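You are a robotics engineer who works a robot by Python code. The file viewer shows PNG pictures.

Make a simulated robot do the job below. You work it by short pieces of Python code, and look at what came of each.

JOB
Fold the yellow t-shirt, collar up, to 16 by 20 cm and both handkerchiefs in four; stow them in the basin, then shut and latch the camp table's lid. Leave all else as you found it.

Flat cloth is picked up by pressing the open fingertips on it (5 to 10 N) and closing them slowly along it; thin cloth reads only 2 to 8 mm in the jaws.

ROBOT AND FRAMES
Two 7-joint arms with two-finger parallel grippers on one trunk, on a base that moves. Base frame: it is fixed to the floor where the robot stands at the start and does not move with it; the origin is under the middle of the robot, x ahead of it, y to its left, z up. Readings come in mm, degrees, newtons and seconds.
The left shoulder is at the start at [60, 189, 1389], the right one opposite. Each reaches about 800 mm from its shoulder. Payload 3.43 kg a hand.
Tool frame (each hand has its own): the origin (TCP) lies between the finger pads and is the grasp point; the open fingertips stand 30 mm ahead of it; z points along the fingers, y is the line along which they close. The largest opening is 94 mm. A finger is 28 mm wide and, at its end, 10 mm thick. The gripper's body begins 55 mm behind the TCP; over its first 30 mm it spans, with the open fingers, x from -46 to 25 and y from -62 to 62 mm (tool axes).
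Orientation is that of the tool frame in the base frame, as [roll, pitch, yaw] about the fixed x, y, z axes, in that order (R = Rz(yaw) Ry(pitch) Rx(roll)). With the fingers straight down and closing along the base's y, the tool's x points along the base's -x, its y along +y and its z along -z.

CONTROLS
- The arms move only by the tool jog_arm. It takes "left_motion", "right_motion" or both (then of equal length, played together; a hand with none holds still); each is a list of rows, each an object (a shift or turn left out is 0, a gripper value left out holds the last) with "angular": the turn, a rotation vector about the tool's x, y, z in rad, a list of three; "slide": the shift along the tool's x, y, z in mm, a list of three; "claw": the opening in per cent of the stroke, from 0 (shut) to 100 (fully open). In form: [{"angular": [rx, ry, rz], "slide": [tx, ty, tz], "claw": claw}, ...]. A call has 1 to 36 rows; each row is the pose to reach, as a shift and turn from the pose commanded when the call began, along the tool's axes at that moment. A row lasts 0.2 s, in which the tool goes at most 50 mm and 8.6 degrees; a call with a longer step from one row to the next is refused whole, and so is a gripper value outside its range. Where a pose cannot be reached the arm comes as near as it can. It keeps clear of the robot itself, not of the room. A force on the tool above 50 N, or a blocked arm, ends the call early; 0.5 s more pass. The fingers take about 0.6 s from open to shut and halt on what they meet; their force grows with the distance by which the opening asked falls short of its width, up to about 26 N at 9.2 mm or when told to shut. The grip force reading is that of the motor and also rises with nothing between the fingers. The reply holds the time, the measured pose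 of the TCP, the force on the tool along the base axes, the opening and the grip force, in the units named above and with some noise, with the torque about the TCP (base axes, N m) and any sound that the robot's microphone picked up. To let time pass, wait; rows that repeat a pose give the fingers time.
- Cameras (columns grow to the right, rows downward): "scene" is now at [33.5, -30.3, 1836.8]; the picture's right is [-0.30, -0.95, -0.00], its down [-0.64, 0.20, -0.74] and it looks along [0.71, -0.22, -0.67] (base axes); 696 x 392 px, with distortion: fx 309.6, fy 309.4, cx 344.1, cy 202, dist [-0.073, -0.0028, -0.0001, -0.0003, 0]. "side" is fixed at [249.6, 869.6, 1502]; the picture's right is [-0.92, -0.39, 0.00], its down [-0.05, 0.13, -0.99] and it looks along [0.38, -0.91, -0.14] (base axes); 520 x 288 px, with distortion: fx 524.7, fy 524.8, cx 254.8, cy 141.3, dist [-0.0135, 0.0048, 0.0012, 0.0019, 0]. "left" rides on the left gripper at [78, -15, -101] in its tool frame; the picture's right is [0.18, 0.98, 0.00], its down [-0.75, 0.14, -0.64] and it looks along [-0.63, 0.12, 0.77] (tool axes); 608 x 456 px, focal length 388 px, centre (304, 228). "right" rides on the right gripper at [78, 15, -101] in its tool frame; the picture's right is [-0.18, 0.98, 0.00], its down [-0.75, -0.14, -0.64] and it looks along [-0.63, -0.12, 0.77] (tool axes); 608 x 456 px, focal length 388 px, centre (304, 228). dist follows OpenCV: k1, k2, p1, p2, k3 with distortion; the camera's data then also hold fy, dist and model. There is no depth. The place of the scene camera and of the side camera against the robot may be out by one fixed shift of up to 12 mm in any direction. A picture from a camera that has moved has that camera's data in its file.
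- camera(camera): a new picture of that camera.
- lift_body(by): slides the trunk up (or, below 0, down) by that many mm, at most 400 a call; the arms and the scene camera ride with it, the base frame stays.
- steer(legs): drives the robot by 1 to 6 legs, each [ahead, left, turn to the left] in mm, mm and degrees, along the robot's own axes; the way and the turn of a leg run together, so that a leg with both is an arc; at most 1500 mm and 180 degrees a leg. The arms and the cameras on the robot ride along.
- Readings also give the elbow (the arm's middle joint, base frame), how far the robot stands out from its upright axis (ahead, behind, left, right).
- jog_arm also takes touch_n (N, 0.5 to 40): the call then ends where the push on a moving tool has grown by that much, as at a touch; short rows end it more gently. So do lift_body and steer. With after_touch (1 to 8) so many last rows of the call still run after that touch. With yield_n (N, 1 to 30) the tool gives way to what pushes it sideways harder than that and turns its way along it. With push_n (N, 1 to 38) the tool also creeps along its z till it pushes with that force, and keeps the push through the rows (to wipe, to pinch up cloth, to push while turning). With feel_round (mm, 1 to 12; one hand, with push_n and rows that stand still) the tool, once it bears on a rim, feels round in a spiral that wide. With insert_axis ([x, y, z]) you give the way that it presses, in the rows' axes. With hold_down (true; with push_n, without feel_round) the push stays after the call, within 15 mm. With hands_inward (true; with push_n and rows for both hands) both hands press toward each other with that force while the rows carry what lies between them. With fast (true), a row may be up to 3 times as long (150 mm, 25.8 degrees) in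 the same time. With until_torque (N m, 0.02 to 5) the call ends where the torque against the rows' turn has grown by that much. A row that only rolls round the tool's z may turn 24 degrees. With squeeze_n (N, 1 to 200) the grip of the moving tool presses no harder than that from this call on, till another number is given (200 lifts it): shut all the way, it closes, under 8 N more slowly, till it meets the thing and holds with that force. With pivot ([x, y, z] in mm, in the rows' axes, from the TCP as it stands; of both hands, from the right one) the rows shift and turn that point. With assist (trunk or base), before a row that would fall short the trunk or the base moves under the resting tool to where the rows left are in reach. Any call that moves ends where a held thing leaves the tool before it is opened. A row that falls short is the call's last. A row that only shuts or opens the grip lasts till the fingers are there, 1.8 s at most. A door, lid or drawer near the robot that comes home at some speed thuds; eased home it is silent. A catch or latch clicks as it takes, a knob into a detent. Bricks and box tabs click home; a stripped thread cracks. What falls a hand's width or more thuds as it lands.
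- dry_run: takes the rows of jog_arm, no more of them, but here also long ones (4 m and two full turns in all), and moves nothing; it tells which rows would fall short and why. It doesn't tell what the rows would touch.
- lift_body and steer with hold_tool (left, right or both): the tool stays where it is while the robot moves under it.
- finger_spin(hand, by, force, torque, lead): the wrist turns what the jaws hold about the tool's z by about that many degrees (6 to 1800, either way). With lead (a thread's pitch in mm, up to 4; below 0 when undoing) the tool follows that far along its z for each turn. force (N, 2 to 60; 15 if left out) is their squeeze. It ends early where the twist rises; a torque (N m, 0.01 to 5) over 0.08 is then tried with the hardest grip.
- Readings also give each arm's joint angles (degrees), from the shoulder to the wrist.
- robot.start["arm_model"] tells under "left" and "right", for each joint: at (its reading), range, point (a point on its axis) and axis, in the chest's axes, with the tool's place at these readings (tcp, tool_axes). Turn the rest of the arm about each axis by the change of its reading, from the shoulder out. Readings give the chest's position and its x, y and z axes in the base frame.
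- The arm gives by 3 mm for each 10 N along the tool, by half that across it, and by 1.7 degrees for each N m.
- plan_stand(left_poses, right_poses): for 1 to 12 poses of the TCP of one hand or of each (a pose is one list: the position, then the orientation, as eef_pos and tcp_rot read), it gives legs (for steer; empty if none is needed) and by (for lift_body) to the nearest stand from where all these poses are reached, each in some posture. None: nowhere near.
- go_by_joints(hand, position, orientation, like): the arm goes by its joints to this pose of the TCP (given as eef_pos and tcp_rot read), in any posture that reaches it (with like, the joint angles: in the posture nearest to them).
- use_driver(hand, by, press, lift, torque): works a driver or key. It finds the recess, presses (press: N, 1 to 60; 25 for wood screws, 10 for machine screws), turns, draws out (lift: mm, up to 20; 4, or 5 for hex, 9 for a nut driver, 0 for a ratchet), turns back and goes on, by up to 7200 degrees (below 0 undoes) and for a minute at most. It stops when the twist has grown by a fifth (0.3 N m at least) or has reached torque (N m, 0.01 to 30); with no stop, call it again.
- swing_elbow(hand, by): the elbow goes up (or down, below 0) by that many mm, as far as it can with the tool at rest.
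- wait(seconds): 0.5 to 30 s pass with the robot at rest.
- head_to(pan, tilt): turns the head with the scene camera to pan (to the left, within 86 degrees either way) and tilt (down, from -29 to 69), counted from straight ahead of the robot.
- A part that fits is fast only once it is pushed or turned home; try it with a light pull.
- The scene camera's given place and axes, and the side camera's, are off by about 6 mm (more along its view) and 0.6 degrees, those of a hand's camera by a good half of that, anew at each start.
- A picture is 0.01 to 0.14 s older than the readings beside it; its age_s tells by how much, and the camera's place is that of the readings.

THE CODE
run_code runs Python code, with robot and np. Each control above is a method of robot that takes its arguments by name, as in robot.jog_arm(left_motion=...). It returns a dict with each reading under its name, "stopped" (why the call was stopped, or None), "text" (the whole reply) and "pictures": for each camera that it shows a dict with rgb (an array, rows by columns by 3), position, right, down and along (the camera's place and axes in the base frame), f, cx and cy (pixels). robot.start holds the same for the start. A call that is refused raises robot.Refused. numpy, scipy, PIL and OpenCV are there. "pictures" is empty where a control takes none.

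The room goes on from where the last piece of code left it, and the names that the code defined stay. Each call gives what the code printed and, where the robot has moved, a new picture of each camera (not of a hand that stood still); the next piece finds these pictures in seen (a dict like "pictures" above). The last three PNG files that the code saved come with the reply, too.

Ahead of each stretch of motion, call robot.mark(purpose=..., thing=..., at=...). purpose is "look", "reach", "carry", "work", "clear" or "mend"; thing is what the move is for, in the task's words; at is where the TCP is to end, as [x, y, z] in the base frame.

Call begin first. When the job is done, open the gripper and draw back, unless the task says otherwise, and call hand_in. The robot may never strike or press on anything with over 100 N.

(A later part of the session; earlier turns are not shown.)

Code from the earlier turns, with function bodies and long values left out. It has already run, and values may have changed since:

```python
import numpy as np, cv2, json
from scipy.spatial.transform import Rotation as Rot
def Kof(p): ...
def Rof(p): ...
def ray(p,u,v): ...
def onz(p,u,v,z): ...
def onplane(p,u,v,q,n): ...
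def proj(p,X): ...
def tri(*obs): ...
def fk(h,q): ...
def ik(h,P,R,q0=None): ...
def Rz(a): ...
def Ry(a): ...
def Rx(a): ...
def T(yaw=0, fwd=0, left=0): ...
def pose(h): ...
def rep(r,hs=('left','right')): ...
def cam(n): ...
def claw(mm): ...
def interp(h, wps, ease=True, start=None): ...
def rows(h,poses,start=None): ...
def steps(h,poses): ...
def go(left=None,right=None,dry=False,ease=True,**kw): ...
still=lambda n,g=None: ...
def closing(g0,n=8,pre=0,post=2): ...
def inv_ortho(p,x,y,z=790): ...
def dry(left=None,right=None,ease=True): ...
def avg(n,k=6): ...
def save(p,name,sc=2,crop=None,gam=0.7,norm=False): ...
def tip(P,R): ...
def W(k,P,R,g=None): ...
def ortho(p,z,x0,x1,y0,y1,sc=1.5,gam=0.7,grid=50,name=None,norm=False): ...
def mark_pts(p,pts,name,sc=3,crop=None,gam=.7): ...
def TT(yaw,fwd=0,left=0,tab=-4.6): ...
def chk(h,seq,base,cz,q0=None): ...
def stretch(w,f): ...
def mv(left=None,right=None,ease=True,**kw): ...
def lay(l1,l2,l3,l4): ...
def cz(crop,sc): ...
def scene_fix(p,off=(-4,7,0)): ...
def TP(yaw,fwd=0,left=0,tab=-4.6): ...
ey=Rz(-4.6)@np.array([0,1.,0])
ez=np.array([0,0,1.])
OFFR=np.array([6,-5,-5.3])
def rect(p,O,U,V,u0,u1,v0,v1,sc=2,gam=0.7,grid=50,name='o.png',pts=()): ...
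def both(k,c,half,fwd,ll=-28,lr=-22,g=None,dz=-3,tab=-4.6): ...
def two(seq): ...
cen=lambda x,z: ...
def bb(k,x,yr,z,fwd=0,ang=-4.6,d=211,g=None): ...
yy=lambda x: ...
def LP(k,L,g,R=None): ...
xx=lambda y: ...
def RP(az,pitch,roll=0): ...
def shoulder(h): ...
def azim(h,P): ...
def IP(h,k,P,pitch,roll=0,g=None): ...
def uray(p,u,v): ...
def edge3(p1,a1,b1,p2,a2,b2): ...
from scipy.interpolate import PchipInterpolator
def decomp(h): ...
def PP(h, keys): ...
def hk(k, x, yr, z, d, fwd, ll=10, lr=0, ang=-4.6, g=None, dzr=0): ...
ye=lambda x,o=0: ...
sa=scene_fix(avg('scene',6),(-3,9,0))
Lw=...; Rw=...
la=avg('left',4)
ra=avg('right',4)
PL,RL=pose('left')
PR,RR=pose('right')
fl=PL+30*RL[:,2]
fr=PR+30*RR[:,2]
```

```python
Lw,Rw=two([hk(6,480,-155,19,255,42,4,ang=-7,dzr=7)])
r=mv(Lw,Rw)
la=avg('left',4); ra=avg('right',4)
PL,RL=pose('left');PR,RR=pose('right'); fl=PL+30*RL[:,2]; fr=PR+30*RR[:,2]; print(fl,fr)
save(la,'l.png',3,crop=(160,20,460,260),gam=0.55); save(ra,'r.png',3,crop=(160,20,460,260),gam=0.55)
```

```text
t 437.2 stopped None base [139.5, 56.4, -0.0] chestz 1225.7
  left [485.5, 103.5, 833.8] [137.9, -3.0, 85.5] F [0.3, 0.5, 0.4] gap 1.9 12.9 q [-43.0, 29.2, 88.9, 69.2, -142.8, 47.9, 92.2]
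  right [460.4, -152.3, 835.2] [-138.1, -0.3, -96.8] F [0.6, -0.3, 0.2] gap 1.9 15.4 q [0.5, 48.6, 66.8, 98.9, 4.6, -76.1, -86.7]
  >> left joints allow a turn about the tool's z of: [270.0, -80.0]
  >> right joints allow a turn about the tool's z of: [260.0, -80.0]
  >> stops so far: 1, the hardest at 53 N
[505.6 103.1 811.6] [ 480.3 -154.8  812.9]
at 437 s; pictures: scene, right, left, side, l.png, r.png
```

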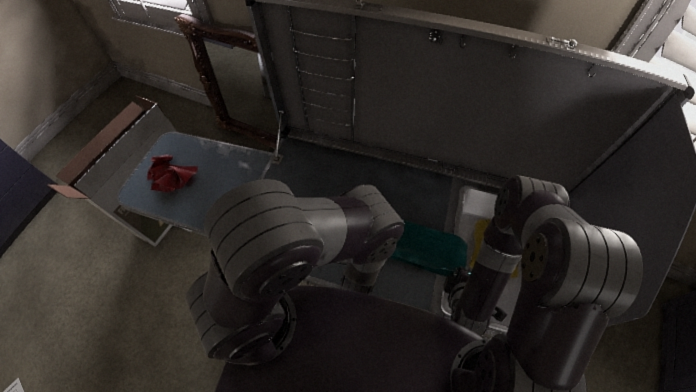

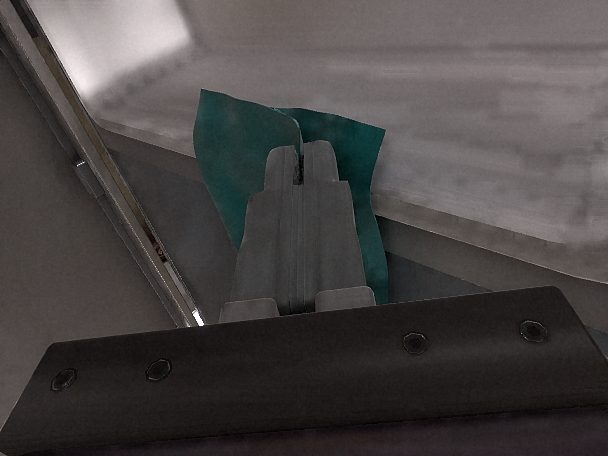

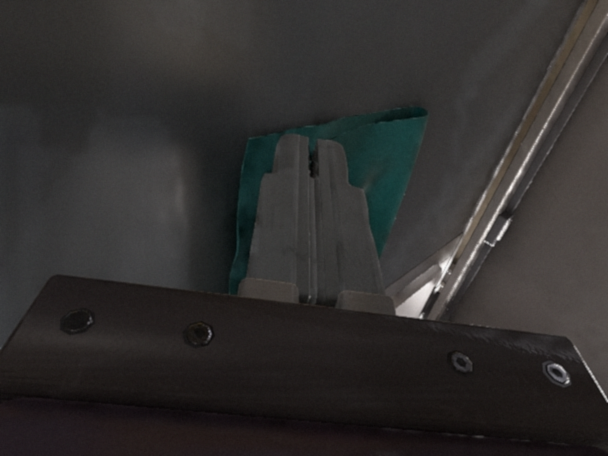

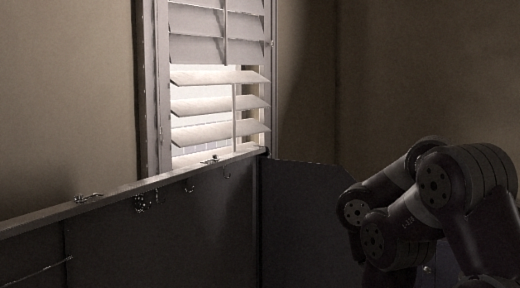

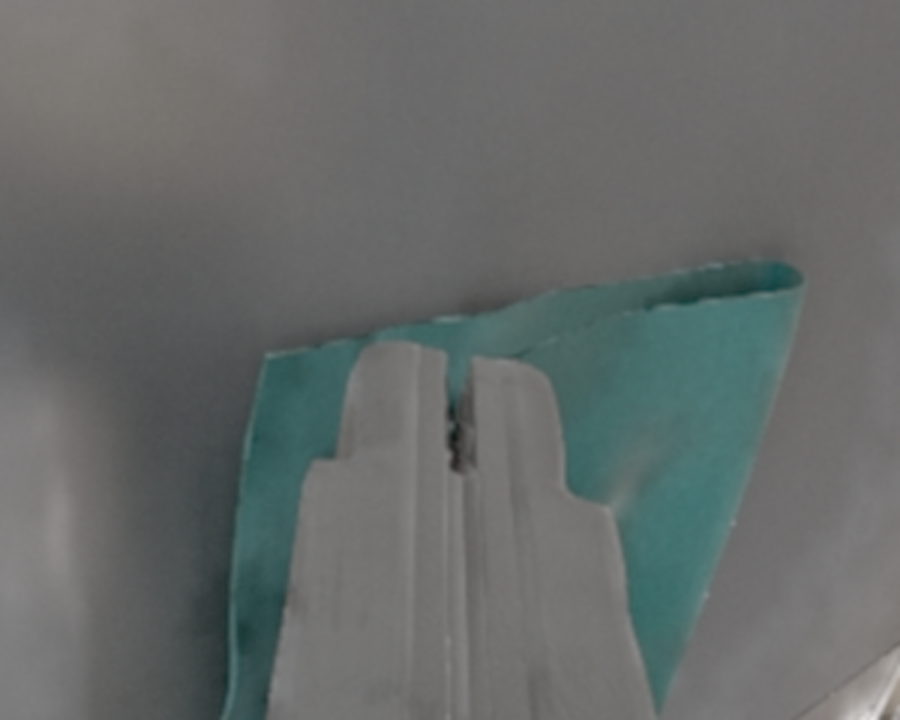

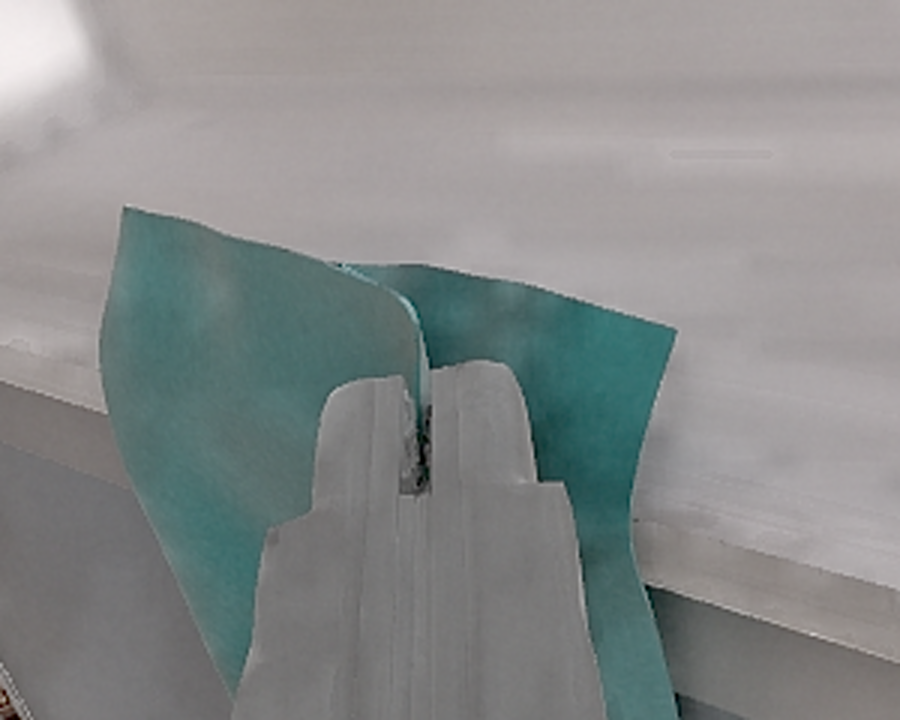

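```python
from scipy.spatial.transform import Slerp
def dense(start,wps,k0=0):
    # start: (fingertip,R,opening); wps: (row, fingertip, R, opening); one waypoint per row
    ks=[k0]+[w[0] for w in wps]; Ps=np.array([start[0]]+[w[1] for w in wps],float)
    I=PchipInterpolator(np.r_[ks[0]-1,ks,ks[-1]+1],np.vstack([Ps[0],Ps,Ps[-1]]))
    S=Slerp(ks,Rot.from_matrix([start[1]]+[w[2] for w in wps])); gs=[start[2]]+[w[3] for w in wps]
    return [W(k,I(k),S(k).as_matrix(),float(np.interp(k,ks,gs))) for k in range(k0+1,ks[-1]+1)]
Rc=TT(0,-8,38)
xm=538
Ls=dense((fl,RL,2),[(3,fl+[-2,0,4],RL,15),(7,fl+[-24,2,24],RL,15),(12,[510,130,895],TP(-90,26,8),20),(20,[540,230,950],TP(-75,6,8),25),(32,[530,300,975],T(-45,3,6),25)])
R1=dense((fr,RR,2),[(3,fr+[-2,0,4],RR,15),(7,fr+[-24,0,24],RR,15),(11,[475,-160,880],RP(azim('right',[475,-160,880]),28,-85),22),(16,[515,-175,895],RP(azim('right',[515,-175,895]),6,-55),30),(19,[535,-185,890],RP(azim('right',[535,-185,890]),-4,-33),34),(26,[540,-212,840],TT(3,-8,24),42),(32,[xm-3,-205,797],Rc,46)])
ok=dry(Ls,R1,False); print(ok)
if ok:
    robot.mark(purpose='reach',thing='teal handkerchief',at=[float(v) for v in R1[-1][1]])
    r=go(Ls,R1,ease=False)
    sa=scene_fix(avg('scene',6),(-3,9,0)); ortho(sa,796,400,680,-240,150,2.6,name='o.png')
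    ra=avg('right',3); save(ra,'r.png',2,gam=0.55)
```

```text
left hand would fall short: row 6, 7 (row 6: the arm would meet the robot's body; short by 5.0 mm and 0.0 degrees; another posture of the arm reaches the last pose; with assist the robot looks for a place from which the rows are in reach)
right hand would fall short: row 5, 6, 7, 8, 9, 10, 11, 12, 13 (row 5: the arm would meet the robot's body; short by 6.0 mm and 0.0 degrees; another posture of the arm reaches the last pose; with assist the robot looks for a place from which the rows are in reach)
False
at 437 s; pictures: scene, side
```

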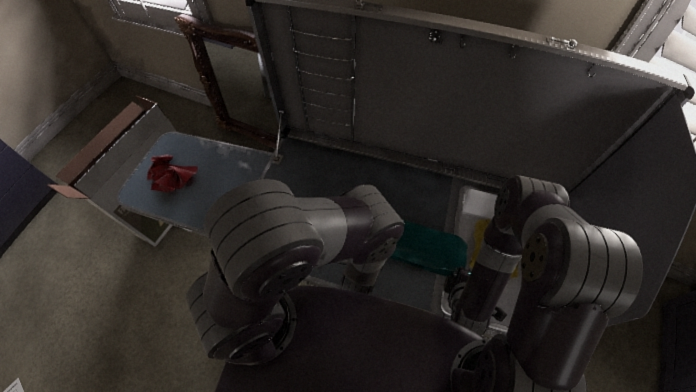

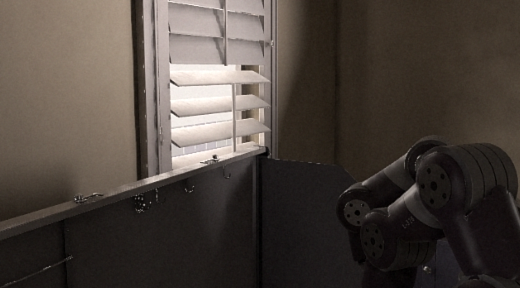

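```python
Ls=dense((fl,RL,2),[(3,fl+[-2,0,4],TP(-90,41,4,-7),15),(7,fl+[-23,2,22],TP(-90,34,5,-7),15),(12,[510,130,895],TP(-90,22,8),20),(20,[540,230,950],TP(-75,6,8),25),(32,[530,300,975],T(-45,3,6),25)])
R1=dense((fr,RR,2),[(3,fr+[-2,0,4],TP(90,41,0,-7),15),(7,fr+[-22,0,21],TP(90,33,0,-7),15),(11,[478,-160,880],RP(azim('right',[478,-160,880]),20,-83),22),(16,[515,-175,895],RP(azim('right',[515,-175,895]),4,-53),30),(19,[535,-185,890],RP(azim('right',[535,-185,890]),-4,-33),34),(26,[540,-212,840],TT(3,-8,24),42),(32,[xm-3,-205,797],Rc,46)])
ok=dry(Ls,R1,False); print(ok)
if ok:
    robot.mark(purpose='reach',thing='teal handkerchief',at=[float(v) for v in R1[-1][1]])
    r=go(Ls,R1,ease=False)
    sa=scene_fix(avg('scene',6),(-3,9,0)); ortho(sa,796,400,680,-240,150,2.6,name='o.png')
    ra=avg('right',3); save(ra,'r.png',2,gam=0.55)
```

```text
right hand would fall short: row 6, 7, 8 (row 6: the arm would meet the robot's body; short by 7.0 mm and 2.0 degrees; another posture of the arm reaches the last pose; with assist the robot looks for a place from which the rows are in reach)
False
at 437 s; pictures: scene, side
```

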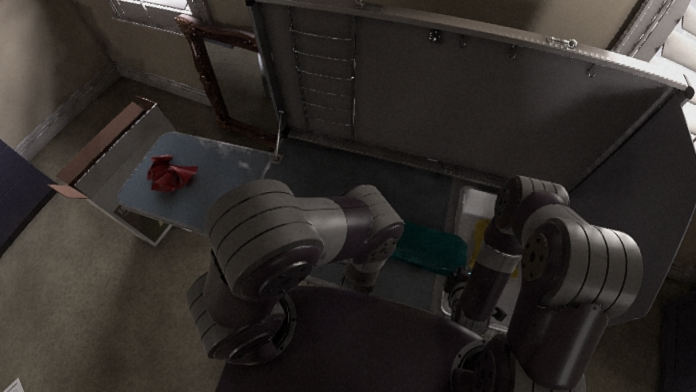

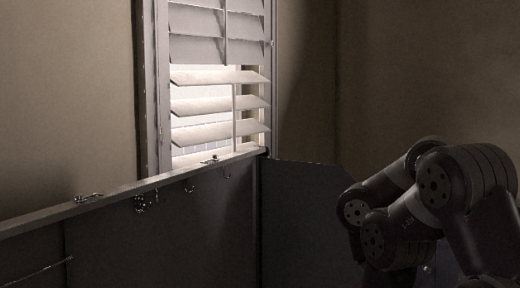

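```python
for t3,t7,dx in[(39,26,-18),(37,20,-16),(35,14,-14)]:
    R1=dense((fr,RR,2),[(3,fr+[-1,0,4],TP(90,t3,0,-7),15),(7,fr+[dx,0,19],TP(90,t7,0,-7),15),(11,[485,-160,880],RP(azim('right',[485,-160,880]),t7*0.55,-80),22),(16,[517,-175,895],RP(azim('right',[517,-175,895]),2,-53),30),(19,[535,-185,890],RP(azim('right',[535,-185,890]),-4,-33),34),(26,[540,-212,840],TT(3,-8,24),42),(32,[xm-3,-205,797],Rc,46)])
    ok=dry(Ls,R1,False); print(t7,ok)
    if ok: break
if ok:
    robot.mark(purpose='reach',thing='teal handkerchief',at=[float(v) for v in R1[-1][1]])
    r=go(Ls,R1,ease=False)
    sa=scene_fix(avg('scene',6),(-3,9,0)); ortho(sa,796,400,680,-240,150,2.6,name='o.png')
    ra=avg('right',3); save(ra,'r.png',2,gam=0.55)
```

```text
26 True
t 444.2 stopped None base [139.5, 56.4, -0.0] chestz 1230.6
  left [527.8, 296.6, 1004.6] [173.8, -2.1, 135.0] F [0.2, 0.2, 0.2] gap 23.9 0.0 q [6.0, 40.9, -7.6, 133.3, -29.3, 11.2, -22.3]
  right [537.0, -224.6, 820.4] [141.5, -6.3, -179.6] F [-0.2, -0.4, -0.2] gap 45.0 0.1 q [31.5, 73.6, 19.5, 71.1, 38.9, 50.2, -64.3]
  >> left joints allow a turn about the tool's z of: [150.0, -200.0]
  >> right joints allow a turn about the tool's z of: [230.0, -110.0]
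  >> stops so far: 1, the hardest at 53 N
at 444 s; pictures: scene, right, left, side, o.png, r.png
```

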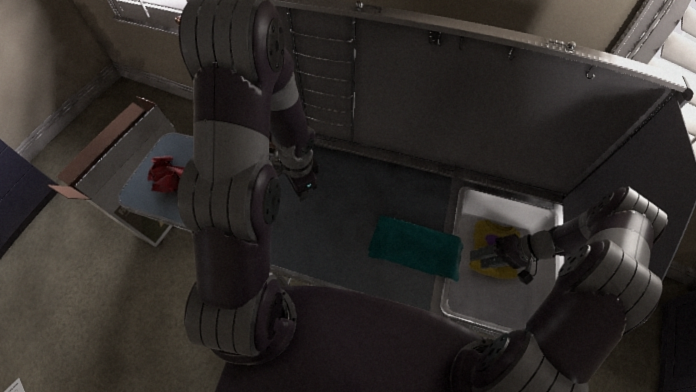

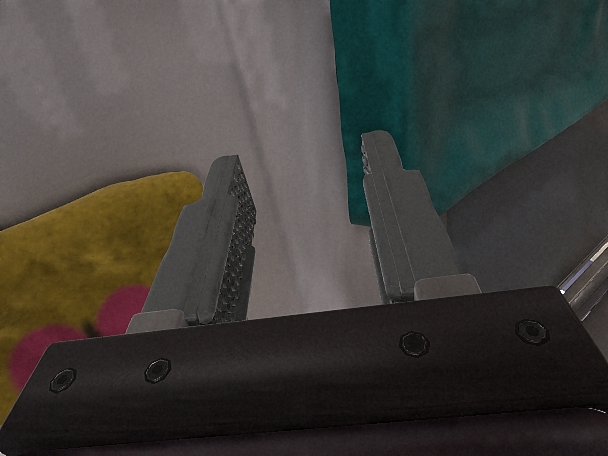

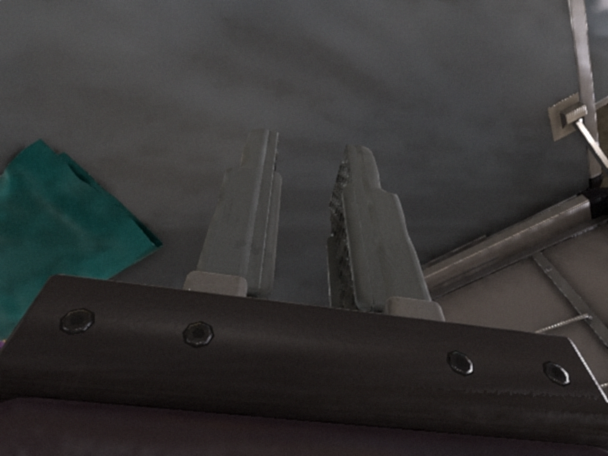

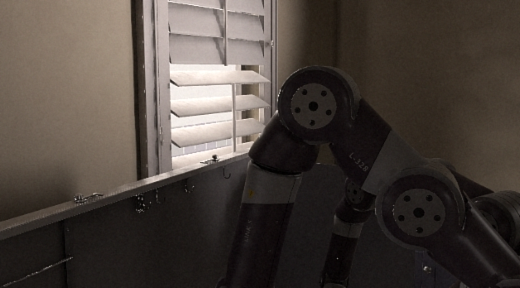

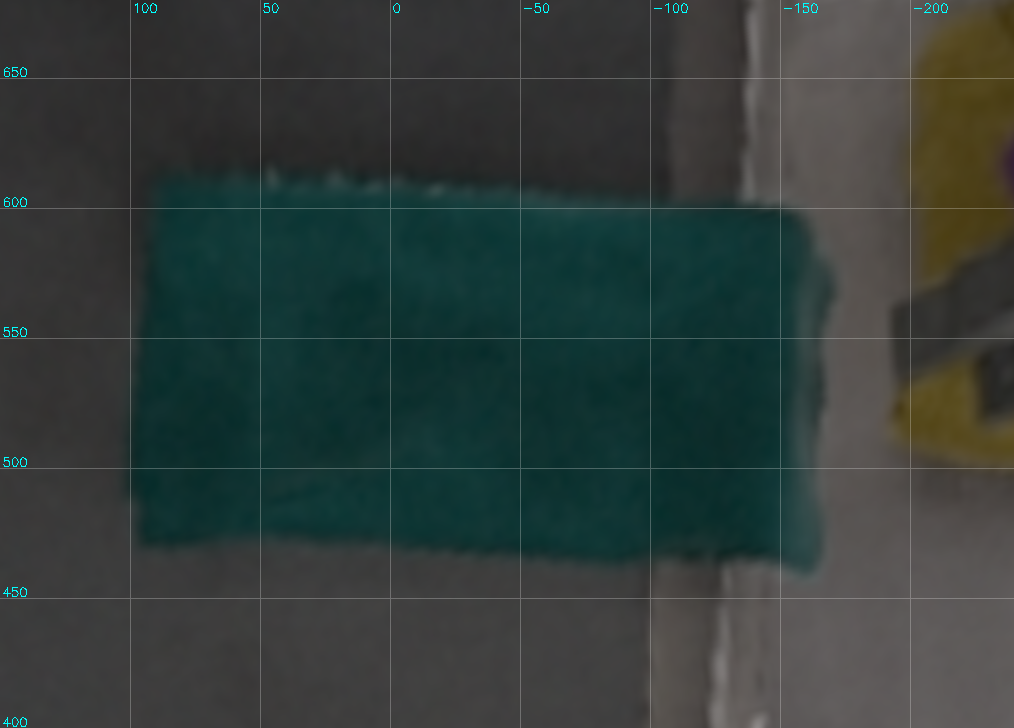

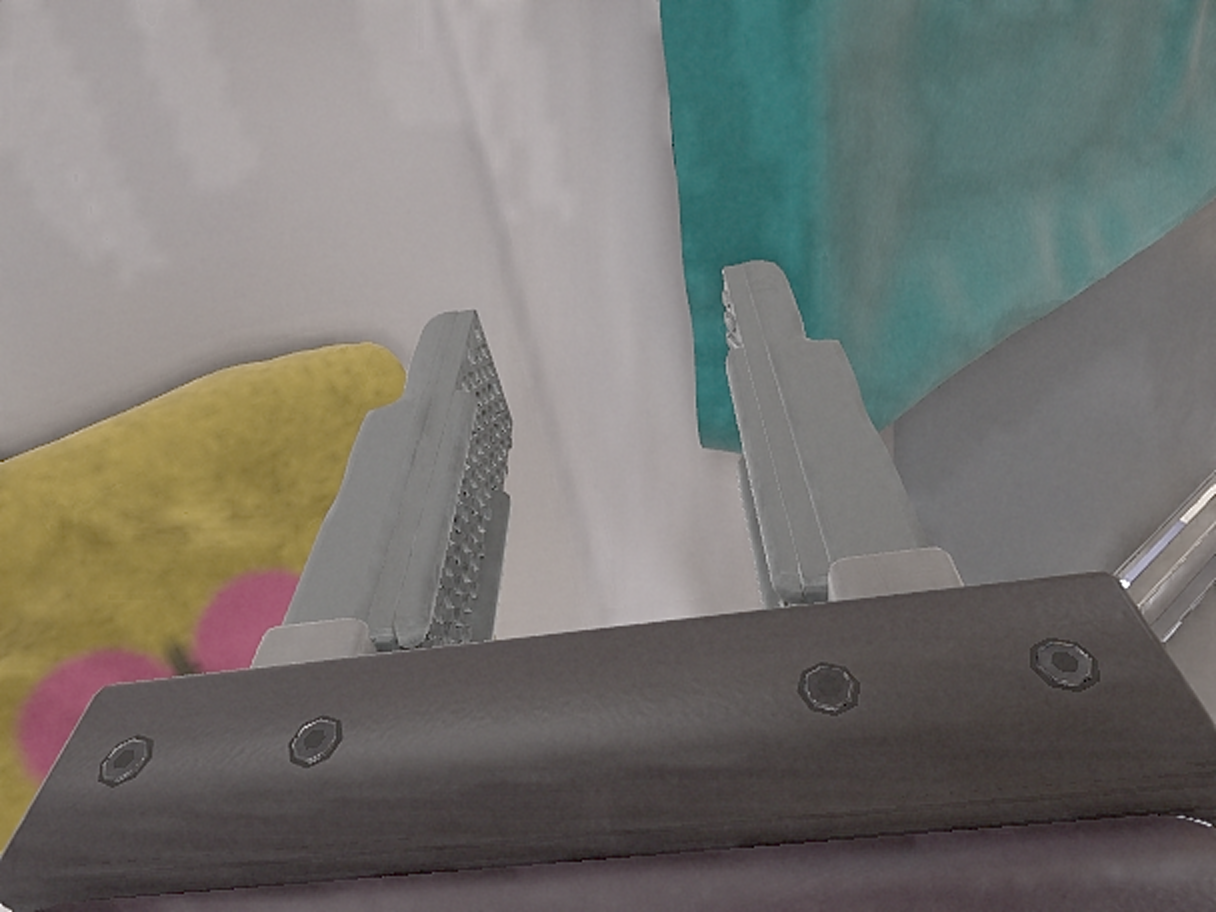

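```python
for uv in [(330,0),(339,90),(343,140),(351,223)]:
    print(uv,[np.round(onz(ra,*uv,z)).tolist() for z in (790,780,770,760)])
print('far edge on lip',[np.round(onz(ra,440,215,z)).tolist() for z in (802,795)])
ra0=ra
```

```text
(330, 0) [[483.0, -172.0, 790.0], [484.0, -164.0, 780.0], [485.0, -155.0, 770.0], [486.0, -147.0, 760.0]]
(339, 90) [[515.0, -176.0, 790.0], [518.0, -168.0, 780.0], [522.0, -160.0, 770.0], [526.0, -152.0, 760.0]]
(343, 140) [[535.0, -179.0, 790.0], [541.0, -171.0, 780.0], [546.0, -164.0, 770.0], [551.0, -156.0, 760.0]]
(351, 223) [[577.0, -184.0, 790.0], [585.0, -177.0, 780.0], [594.0, -170.0, 770.0], [602.0, -163.0, 760.0]]
far edge on lip [[598.0, -134.0, 802.0], [606.0, -125.0, 795.0]]
at 444 s; pictures: none, as the robot has not moved
```

```python
r=mv(None,[LP(7,[538,-180,756],70)])
ra=avg('right',3); save(ra,'r.png',2,gam=0.55)
```

```text
t 445.9 stopped None base [139.5, 56.4, -0.0] chestz 1230.6
  right [542.9, -170.5, 801.0] [141.7, -6.4, -179.6] F [0.1, -0.1, -0.1] gap 69.8 0.0 q [24.3, 74.5, 22.4, 71.3, 47.0, 46.0, -66.0]
  >> right joints allow a turn about the tool's z of: [240.0, -110.0]
  >> stops so far: 1, the hardest at 53 N
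at 446 s; pictures: scene, right, side, r.png
```

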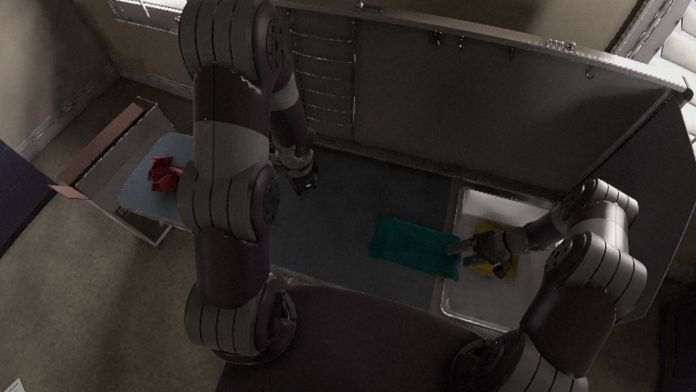

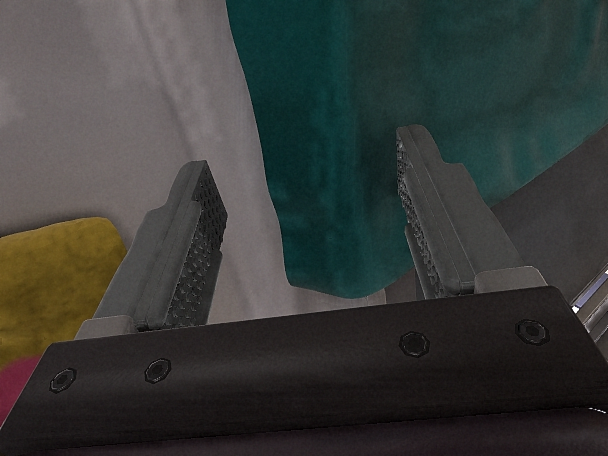

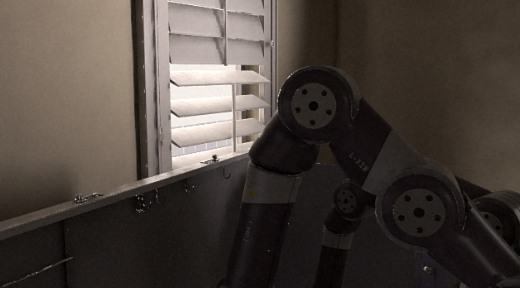

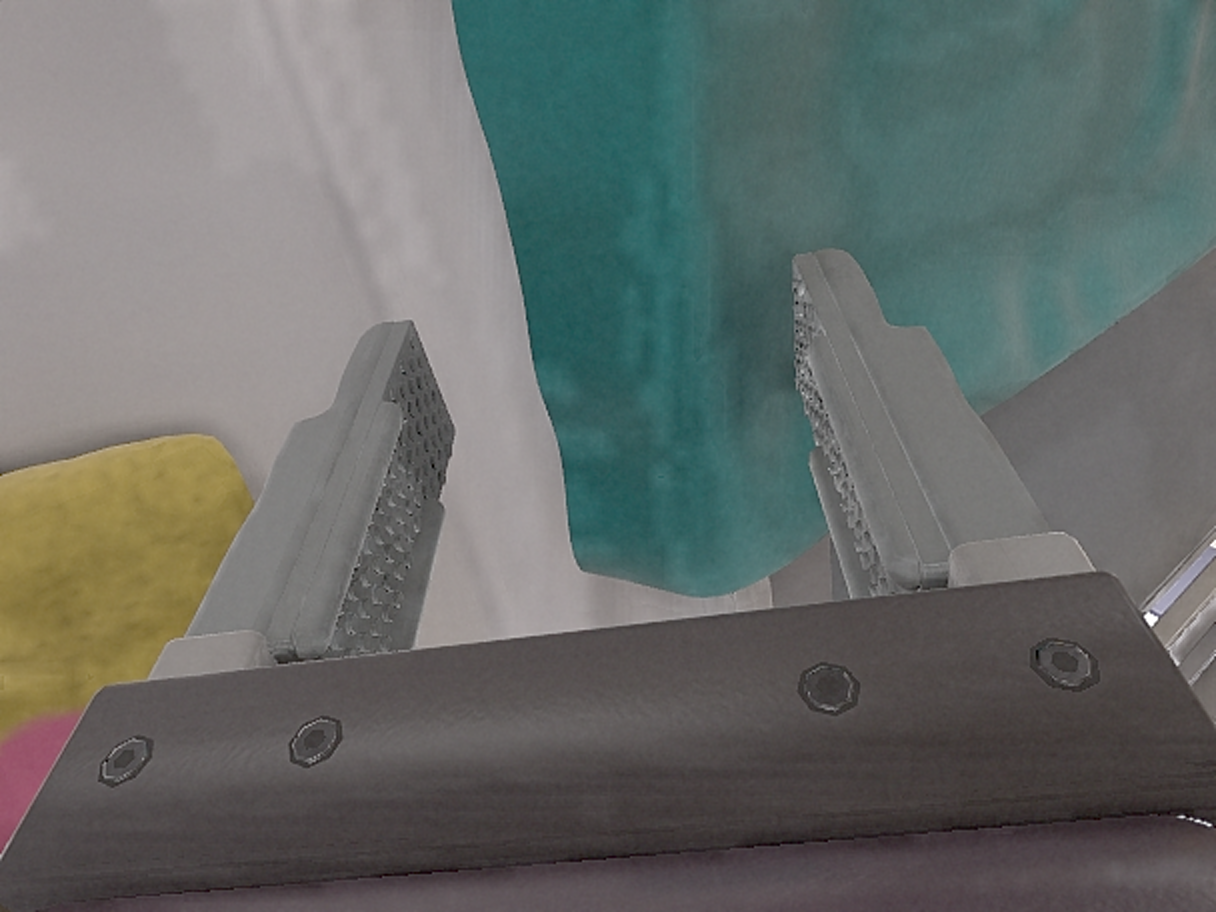

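```python
print(tri((ra0,351,223),(ra,289,284)))
def curve_tri(p1,uv,p2,poly):
    o=np.array(p1['position']); d=uray(p1,*uv); poly=np.array(poly,float)
    best=None
    for t in np.arange(60,400,0.5):
        X=o+t*d; q=proj(p2,X)[0]
        a,b=poly[:-1],poly[1:]; s=np.clip(((q-a)*(b-a)).sum(1)/((b-a)**2).sum(1),0,1); e=np.linalg.norm(a+s[:,None]*(b-a)-q,axis=1).min()
        if best is None or e<best[0]: best=(e,X)
    return np.round(best[1],1),round(best[0],1)
poly=[(226,0),(232,33),(247,80),(259,130),(267,183),(280,225),(286,273),(289,284)]
for uv in[(339,90),(343,140),(347,180)]: print(curve_tri(ra0,uv,ra,poly))
```

```text
(array([ 590.3, -172.4,  772.8]), [0.8, 0.8])
(array([ 520. , -164.4,  775.7]), np.float64(0.1))
(array([ 542.6, -168.5,  776.4]), np.float64(0.0))
(array([ 565.3, -169. ,  773.5]), np.float64(0.1))
at 446 s; pictures: none, as the robot has not moved
```

```python
Rw=[LP(5,[539,-161,764],68),LP(8,[539,-158.5,777],58),LP(13,[539,-158.5,800],40),LP(17,[539,-160,804],12),LP(19,[539,-160,805],0),LP(22,[539,-160,805],0)]
r=mv(None,Rw,touch_n=5,squeeze_n=16)
ra=avg('right',3); save(ra,'r.png',2,gam=0.55)
sa=scene_fix(avg('scene',6),(-3,9,0)); ortho(sa,796,400,680,-240,150,2.6,name='o.png');
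```

```text
t 450.5 stopped None base [139.5, 56.4, -0.0] chestz 1230.6
  right [541.6, -179.0, 828.7] [141.5, -6.3, -179.8] F [0.1, -0.3, 0.0] gap 2.2 15.9 q [25.6, 69.1, 23.3, 75.2, 45.9, 46.7, -65.9]
  >> right joints allow a turn about the tool's z of: [240.0, -110.0]
  >> stops so far: 1, the hardest at 53 N
at 451 s; pictures: scene, right, side, r.png, o.png
```

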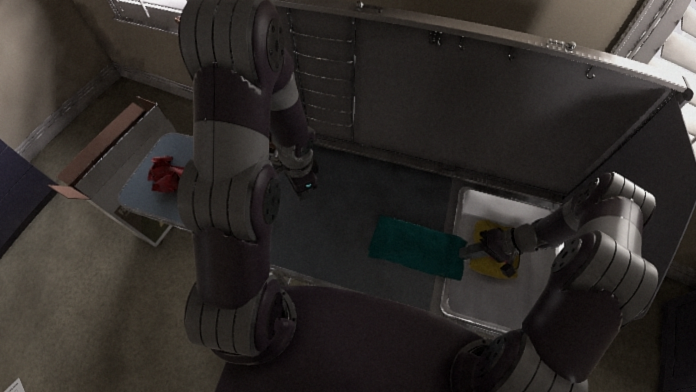

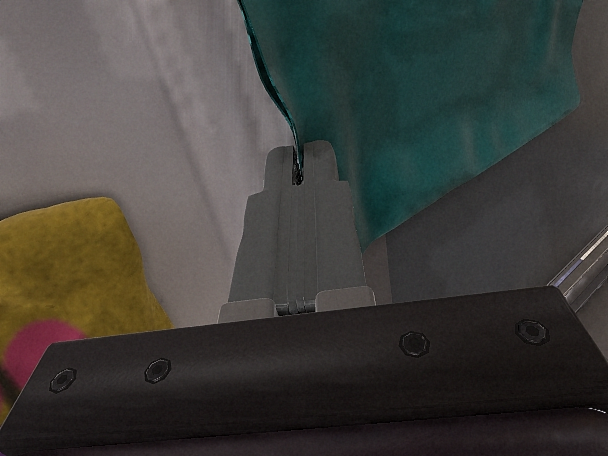

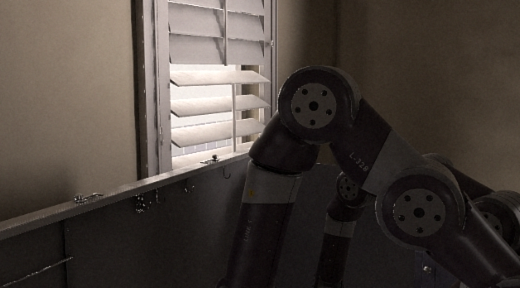

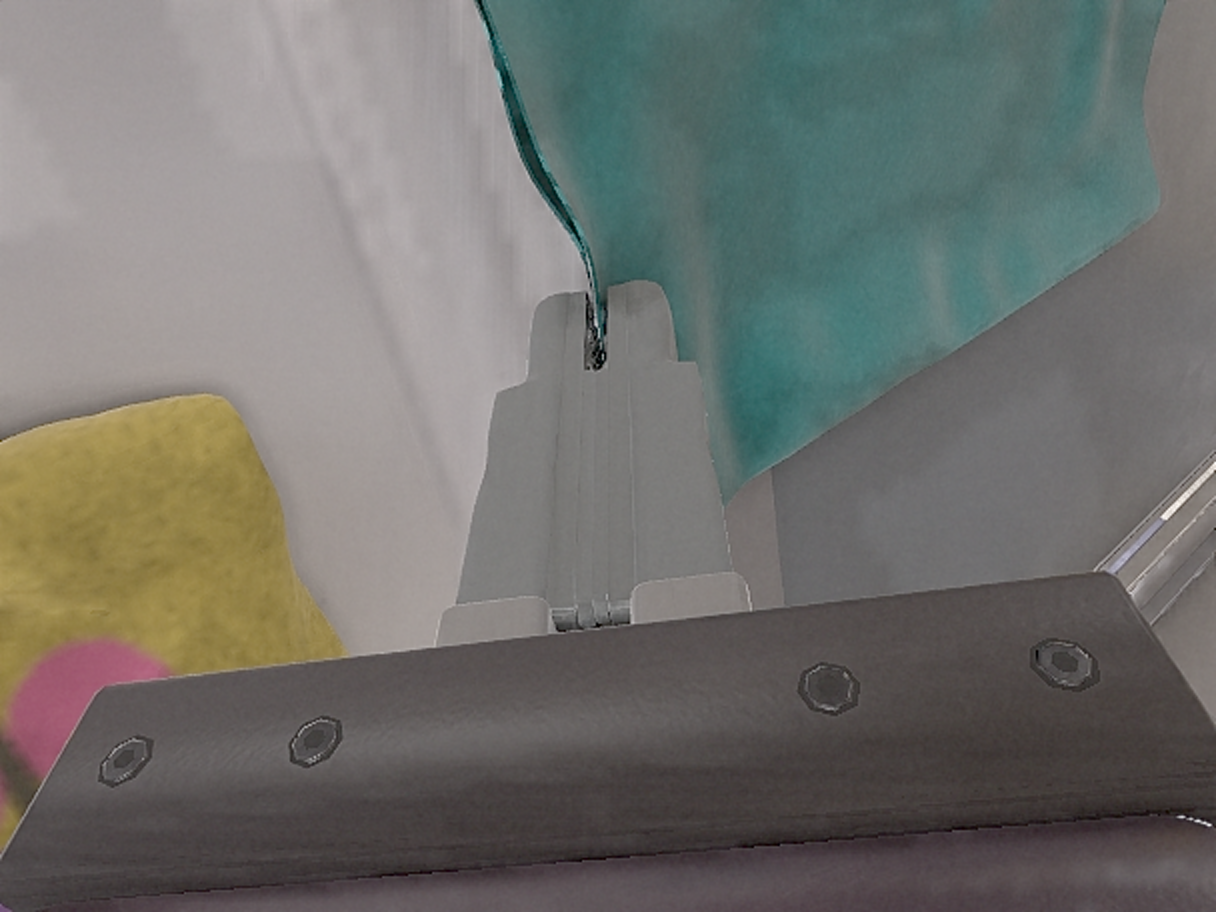

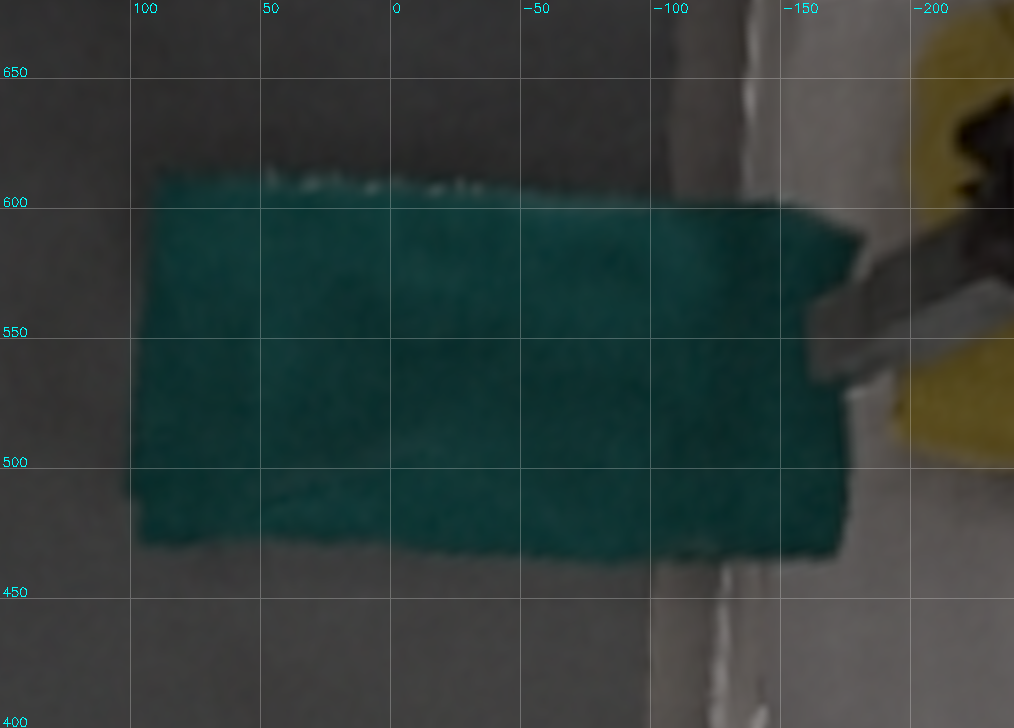

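```python
Rw=[W(5,[525,-180,890],TT(0,-8,30),0),W(10,[500,-195,995],TT(0,-6,15),0),W(14,[484,-215,1062],TT(0,-4,6),0),W(19,[470,-310,1030],TT(0,-5,2),0),W(26,[459,-378,952],TT(0,-7,-2),0),W(30,[459,-378,952],TT(0,-7,-2),0)]
robot.mark(purpose='carry',thing='teal handkerchief',at=[float(v) for v in Rw[-1][1]])
r=mv(None,Rw)
ra=avg('right',3); save(ra,'r.png',2,gam=0.55)
sr=scene_fix(avg('scene',6),(3,4,-5)); save(sr,'s.png',7,crop=(430,210,590,340),gam=0.55)
```

```text
t 456.6 stopped None base [139.5, 56.4, -0.0] chestz 1230.6
  right [462.4, -376.8, 982.3] [-177.9, -6.7, 175.0] F [-0.2, 0.1, 0.0] gap 2.2 15.7 q [39.6, 33.7, 21.5, 102.9, -12.2, 26.6, -23.7]
  >> right joints allow a turn about the tool's z of: [190.0, -150.0]
  >> stops so far: 1, the hardest at 53 N
at 457 s; pictures: scene, right, side, r.png, s.png
```

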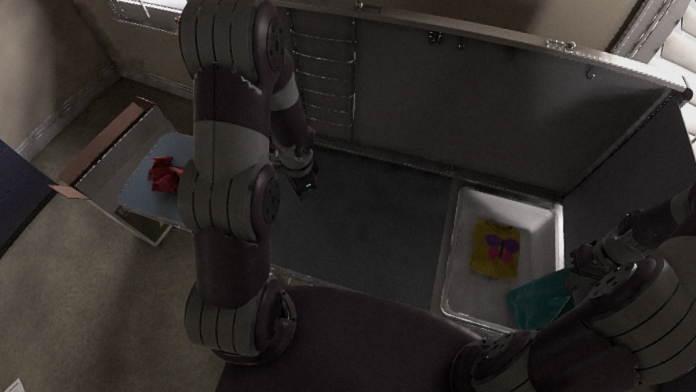

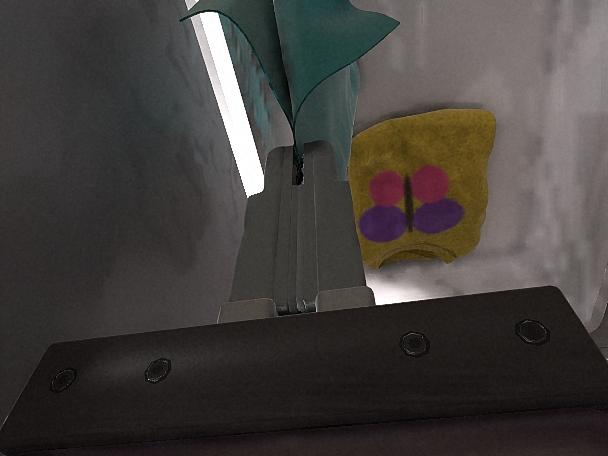

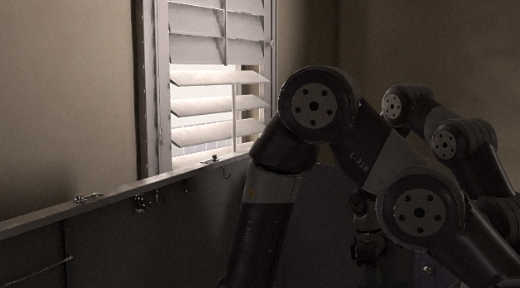

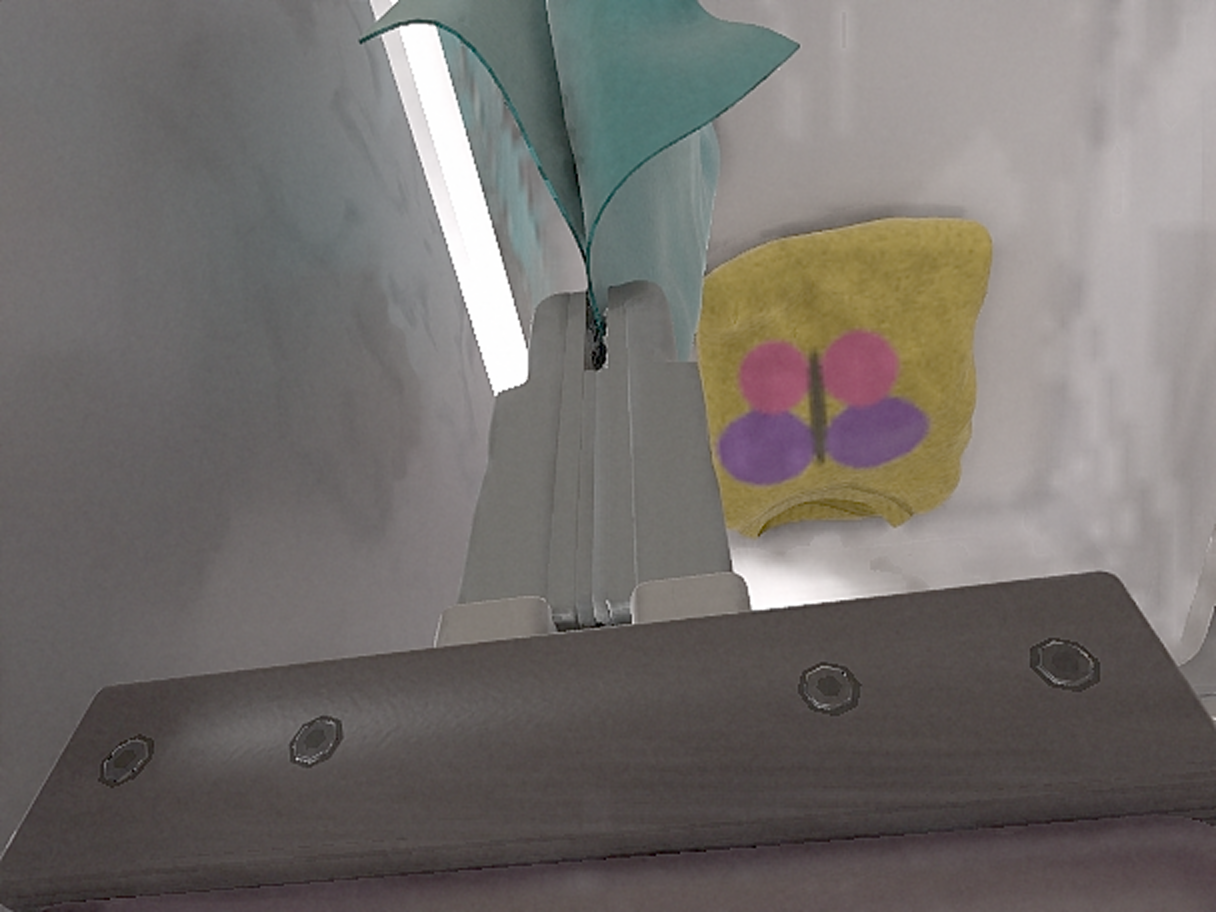

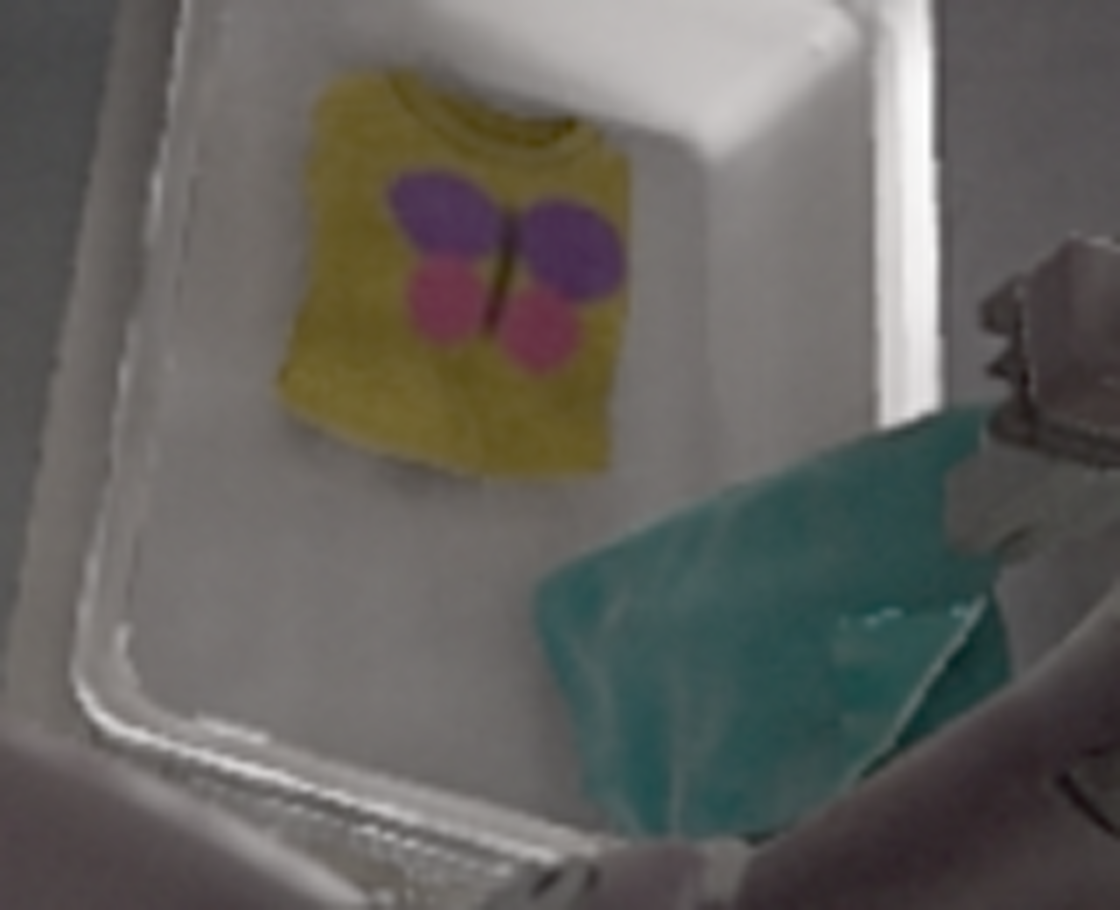

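```python
c=cz((430,210),7)
for uv in[(538,595),(536,625),(575,700),(585,790),(620,833)]: print([np.round(onz(sr,*c(*uv),z)).tolist() for z in(695,710,725)])
print(tri((ra,357,62),(sr,*c(538,595))))
print('corner +y',tri((ra,400,23),(sr,*c(838,622))))
PR,RR=pose('right'); print(PR+30*RR[:,2])
```

```text
[[495.0, -352.0, 695.0], [490.0, -346.0, 710.0], [485.0, -339.0, 725.0]]
[[481.0, -352.0, 695.0], [476.0, -345.0, 710.0], [471.0, -338.0, 725.0]]
[[452.0, -370.0, 695.0], [448.0, -363.0, 710.0], [443.0, -356.0, 725.0]]
[[415.0, -375.0, 695.0], [411.0, -368.0, 710.0], [407.0, -361.0, 725.0]]
[[400.0, -391.0, 695.0], [396.0, -383.0, 710.0], [393.0, -376.0, 725.0]]
(array([ 479. , -343. ,  719.6]), [7.5, 7.5])
corner +y (array([ 417.8, -335.3,  953.4]), [0.1, 0.1])
[ 458.8 -377.6  952.5]
at 457 s; pictures: none, as the robot has not moved
```

```python
Rw=[W(3,[470,-374,944],TT(0,-6,-2),0),W(6,[475,-332,924],TT(0,-6,-2),0),W(9,[479,-275,892],TT(0,-6,0),0),W(17,[484,-172,805],TT(0,-6,6),0)]
robot.mark(purpose='work',thing='teal handkerchief',at=[float(v) for v in Rw[-1][1]])
r=mv(None,Rw)
ra=avg('right',3); ortho(ra,683,380,620,-400,-100,2.6,name='r.png',gam=0.55)
sr=scene_fix(avg('scene',6),(3,12,-5)); ortho(sr,683,360,620,-420,-100,2.6,name='o.png',gam=0.55);
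```

```text
t 460.4 stopped None base [139.5, 56.4, -0.0] chestz 1229.0
  right [485.6, -175.1, 834.4] [174.1, -6.1, 176.3] F [0.1, -0.2, 0.0] gap 2.2 16.2 q [11.7, 46.0, 42.9, 90.5, 34.3, 8.9, -42.1]
  >> right joints allow a turn about the tool's z of: [270.0, -150.0]
  >> stops so far: 1, the hardest at 53 N
at 461 s; pictures: scene, right, side, r.png, o.png
```

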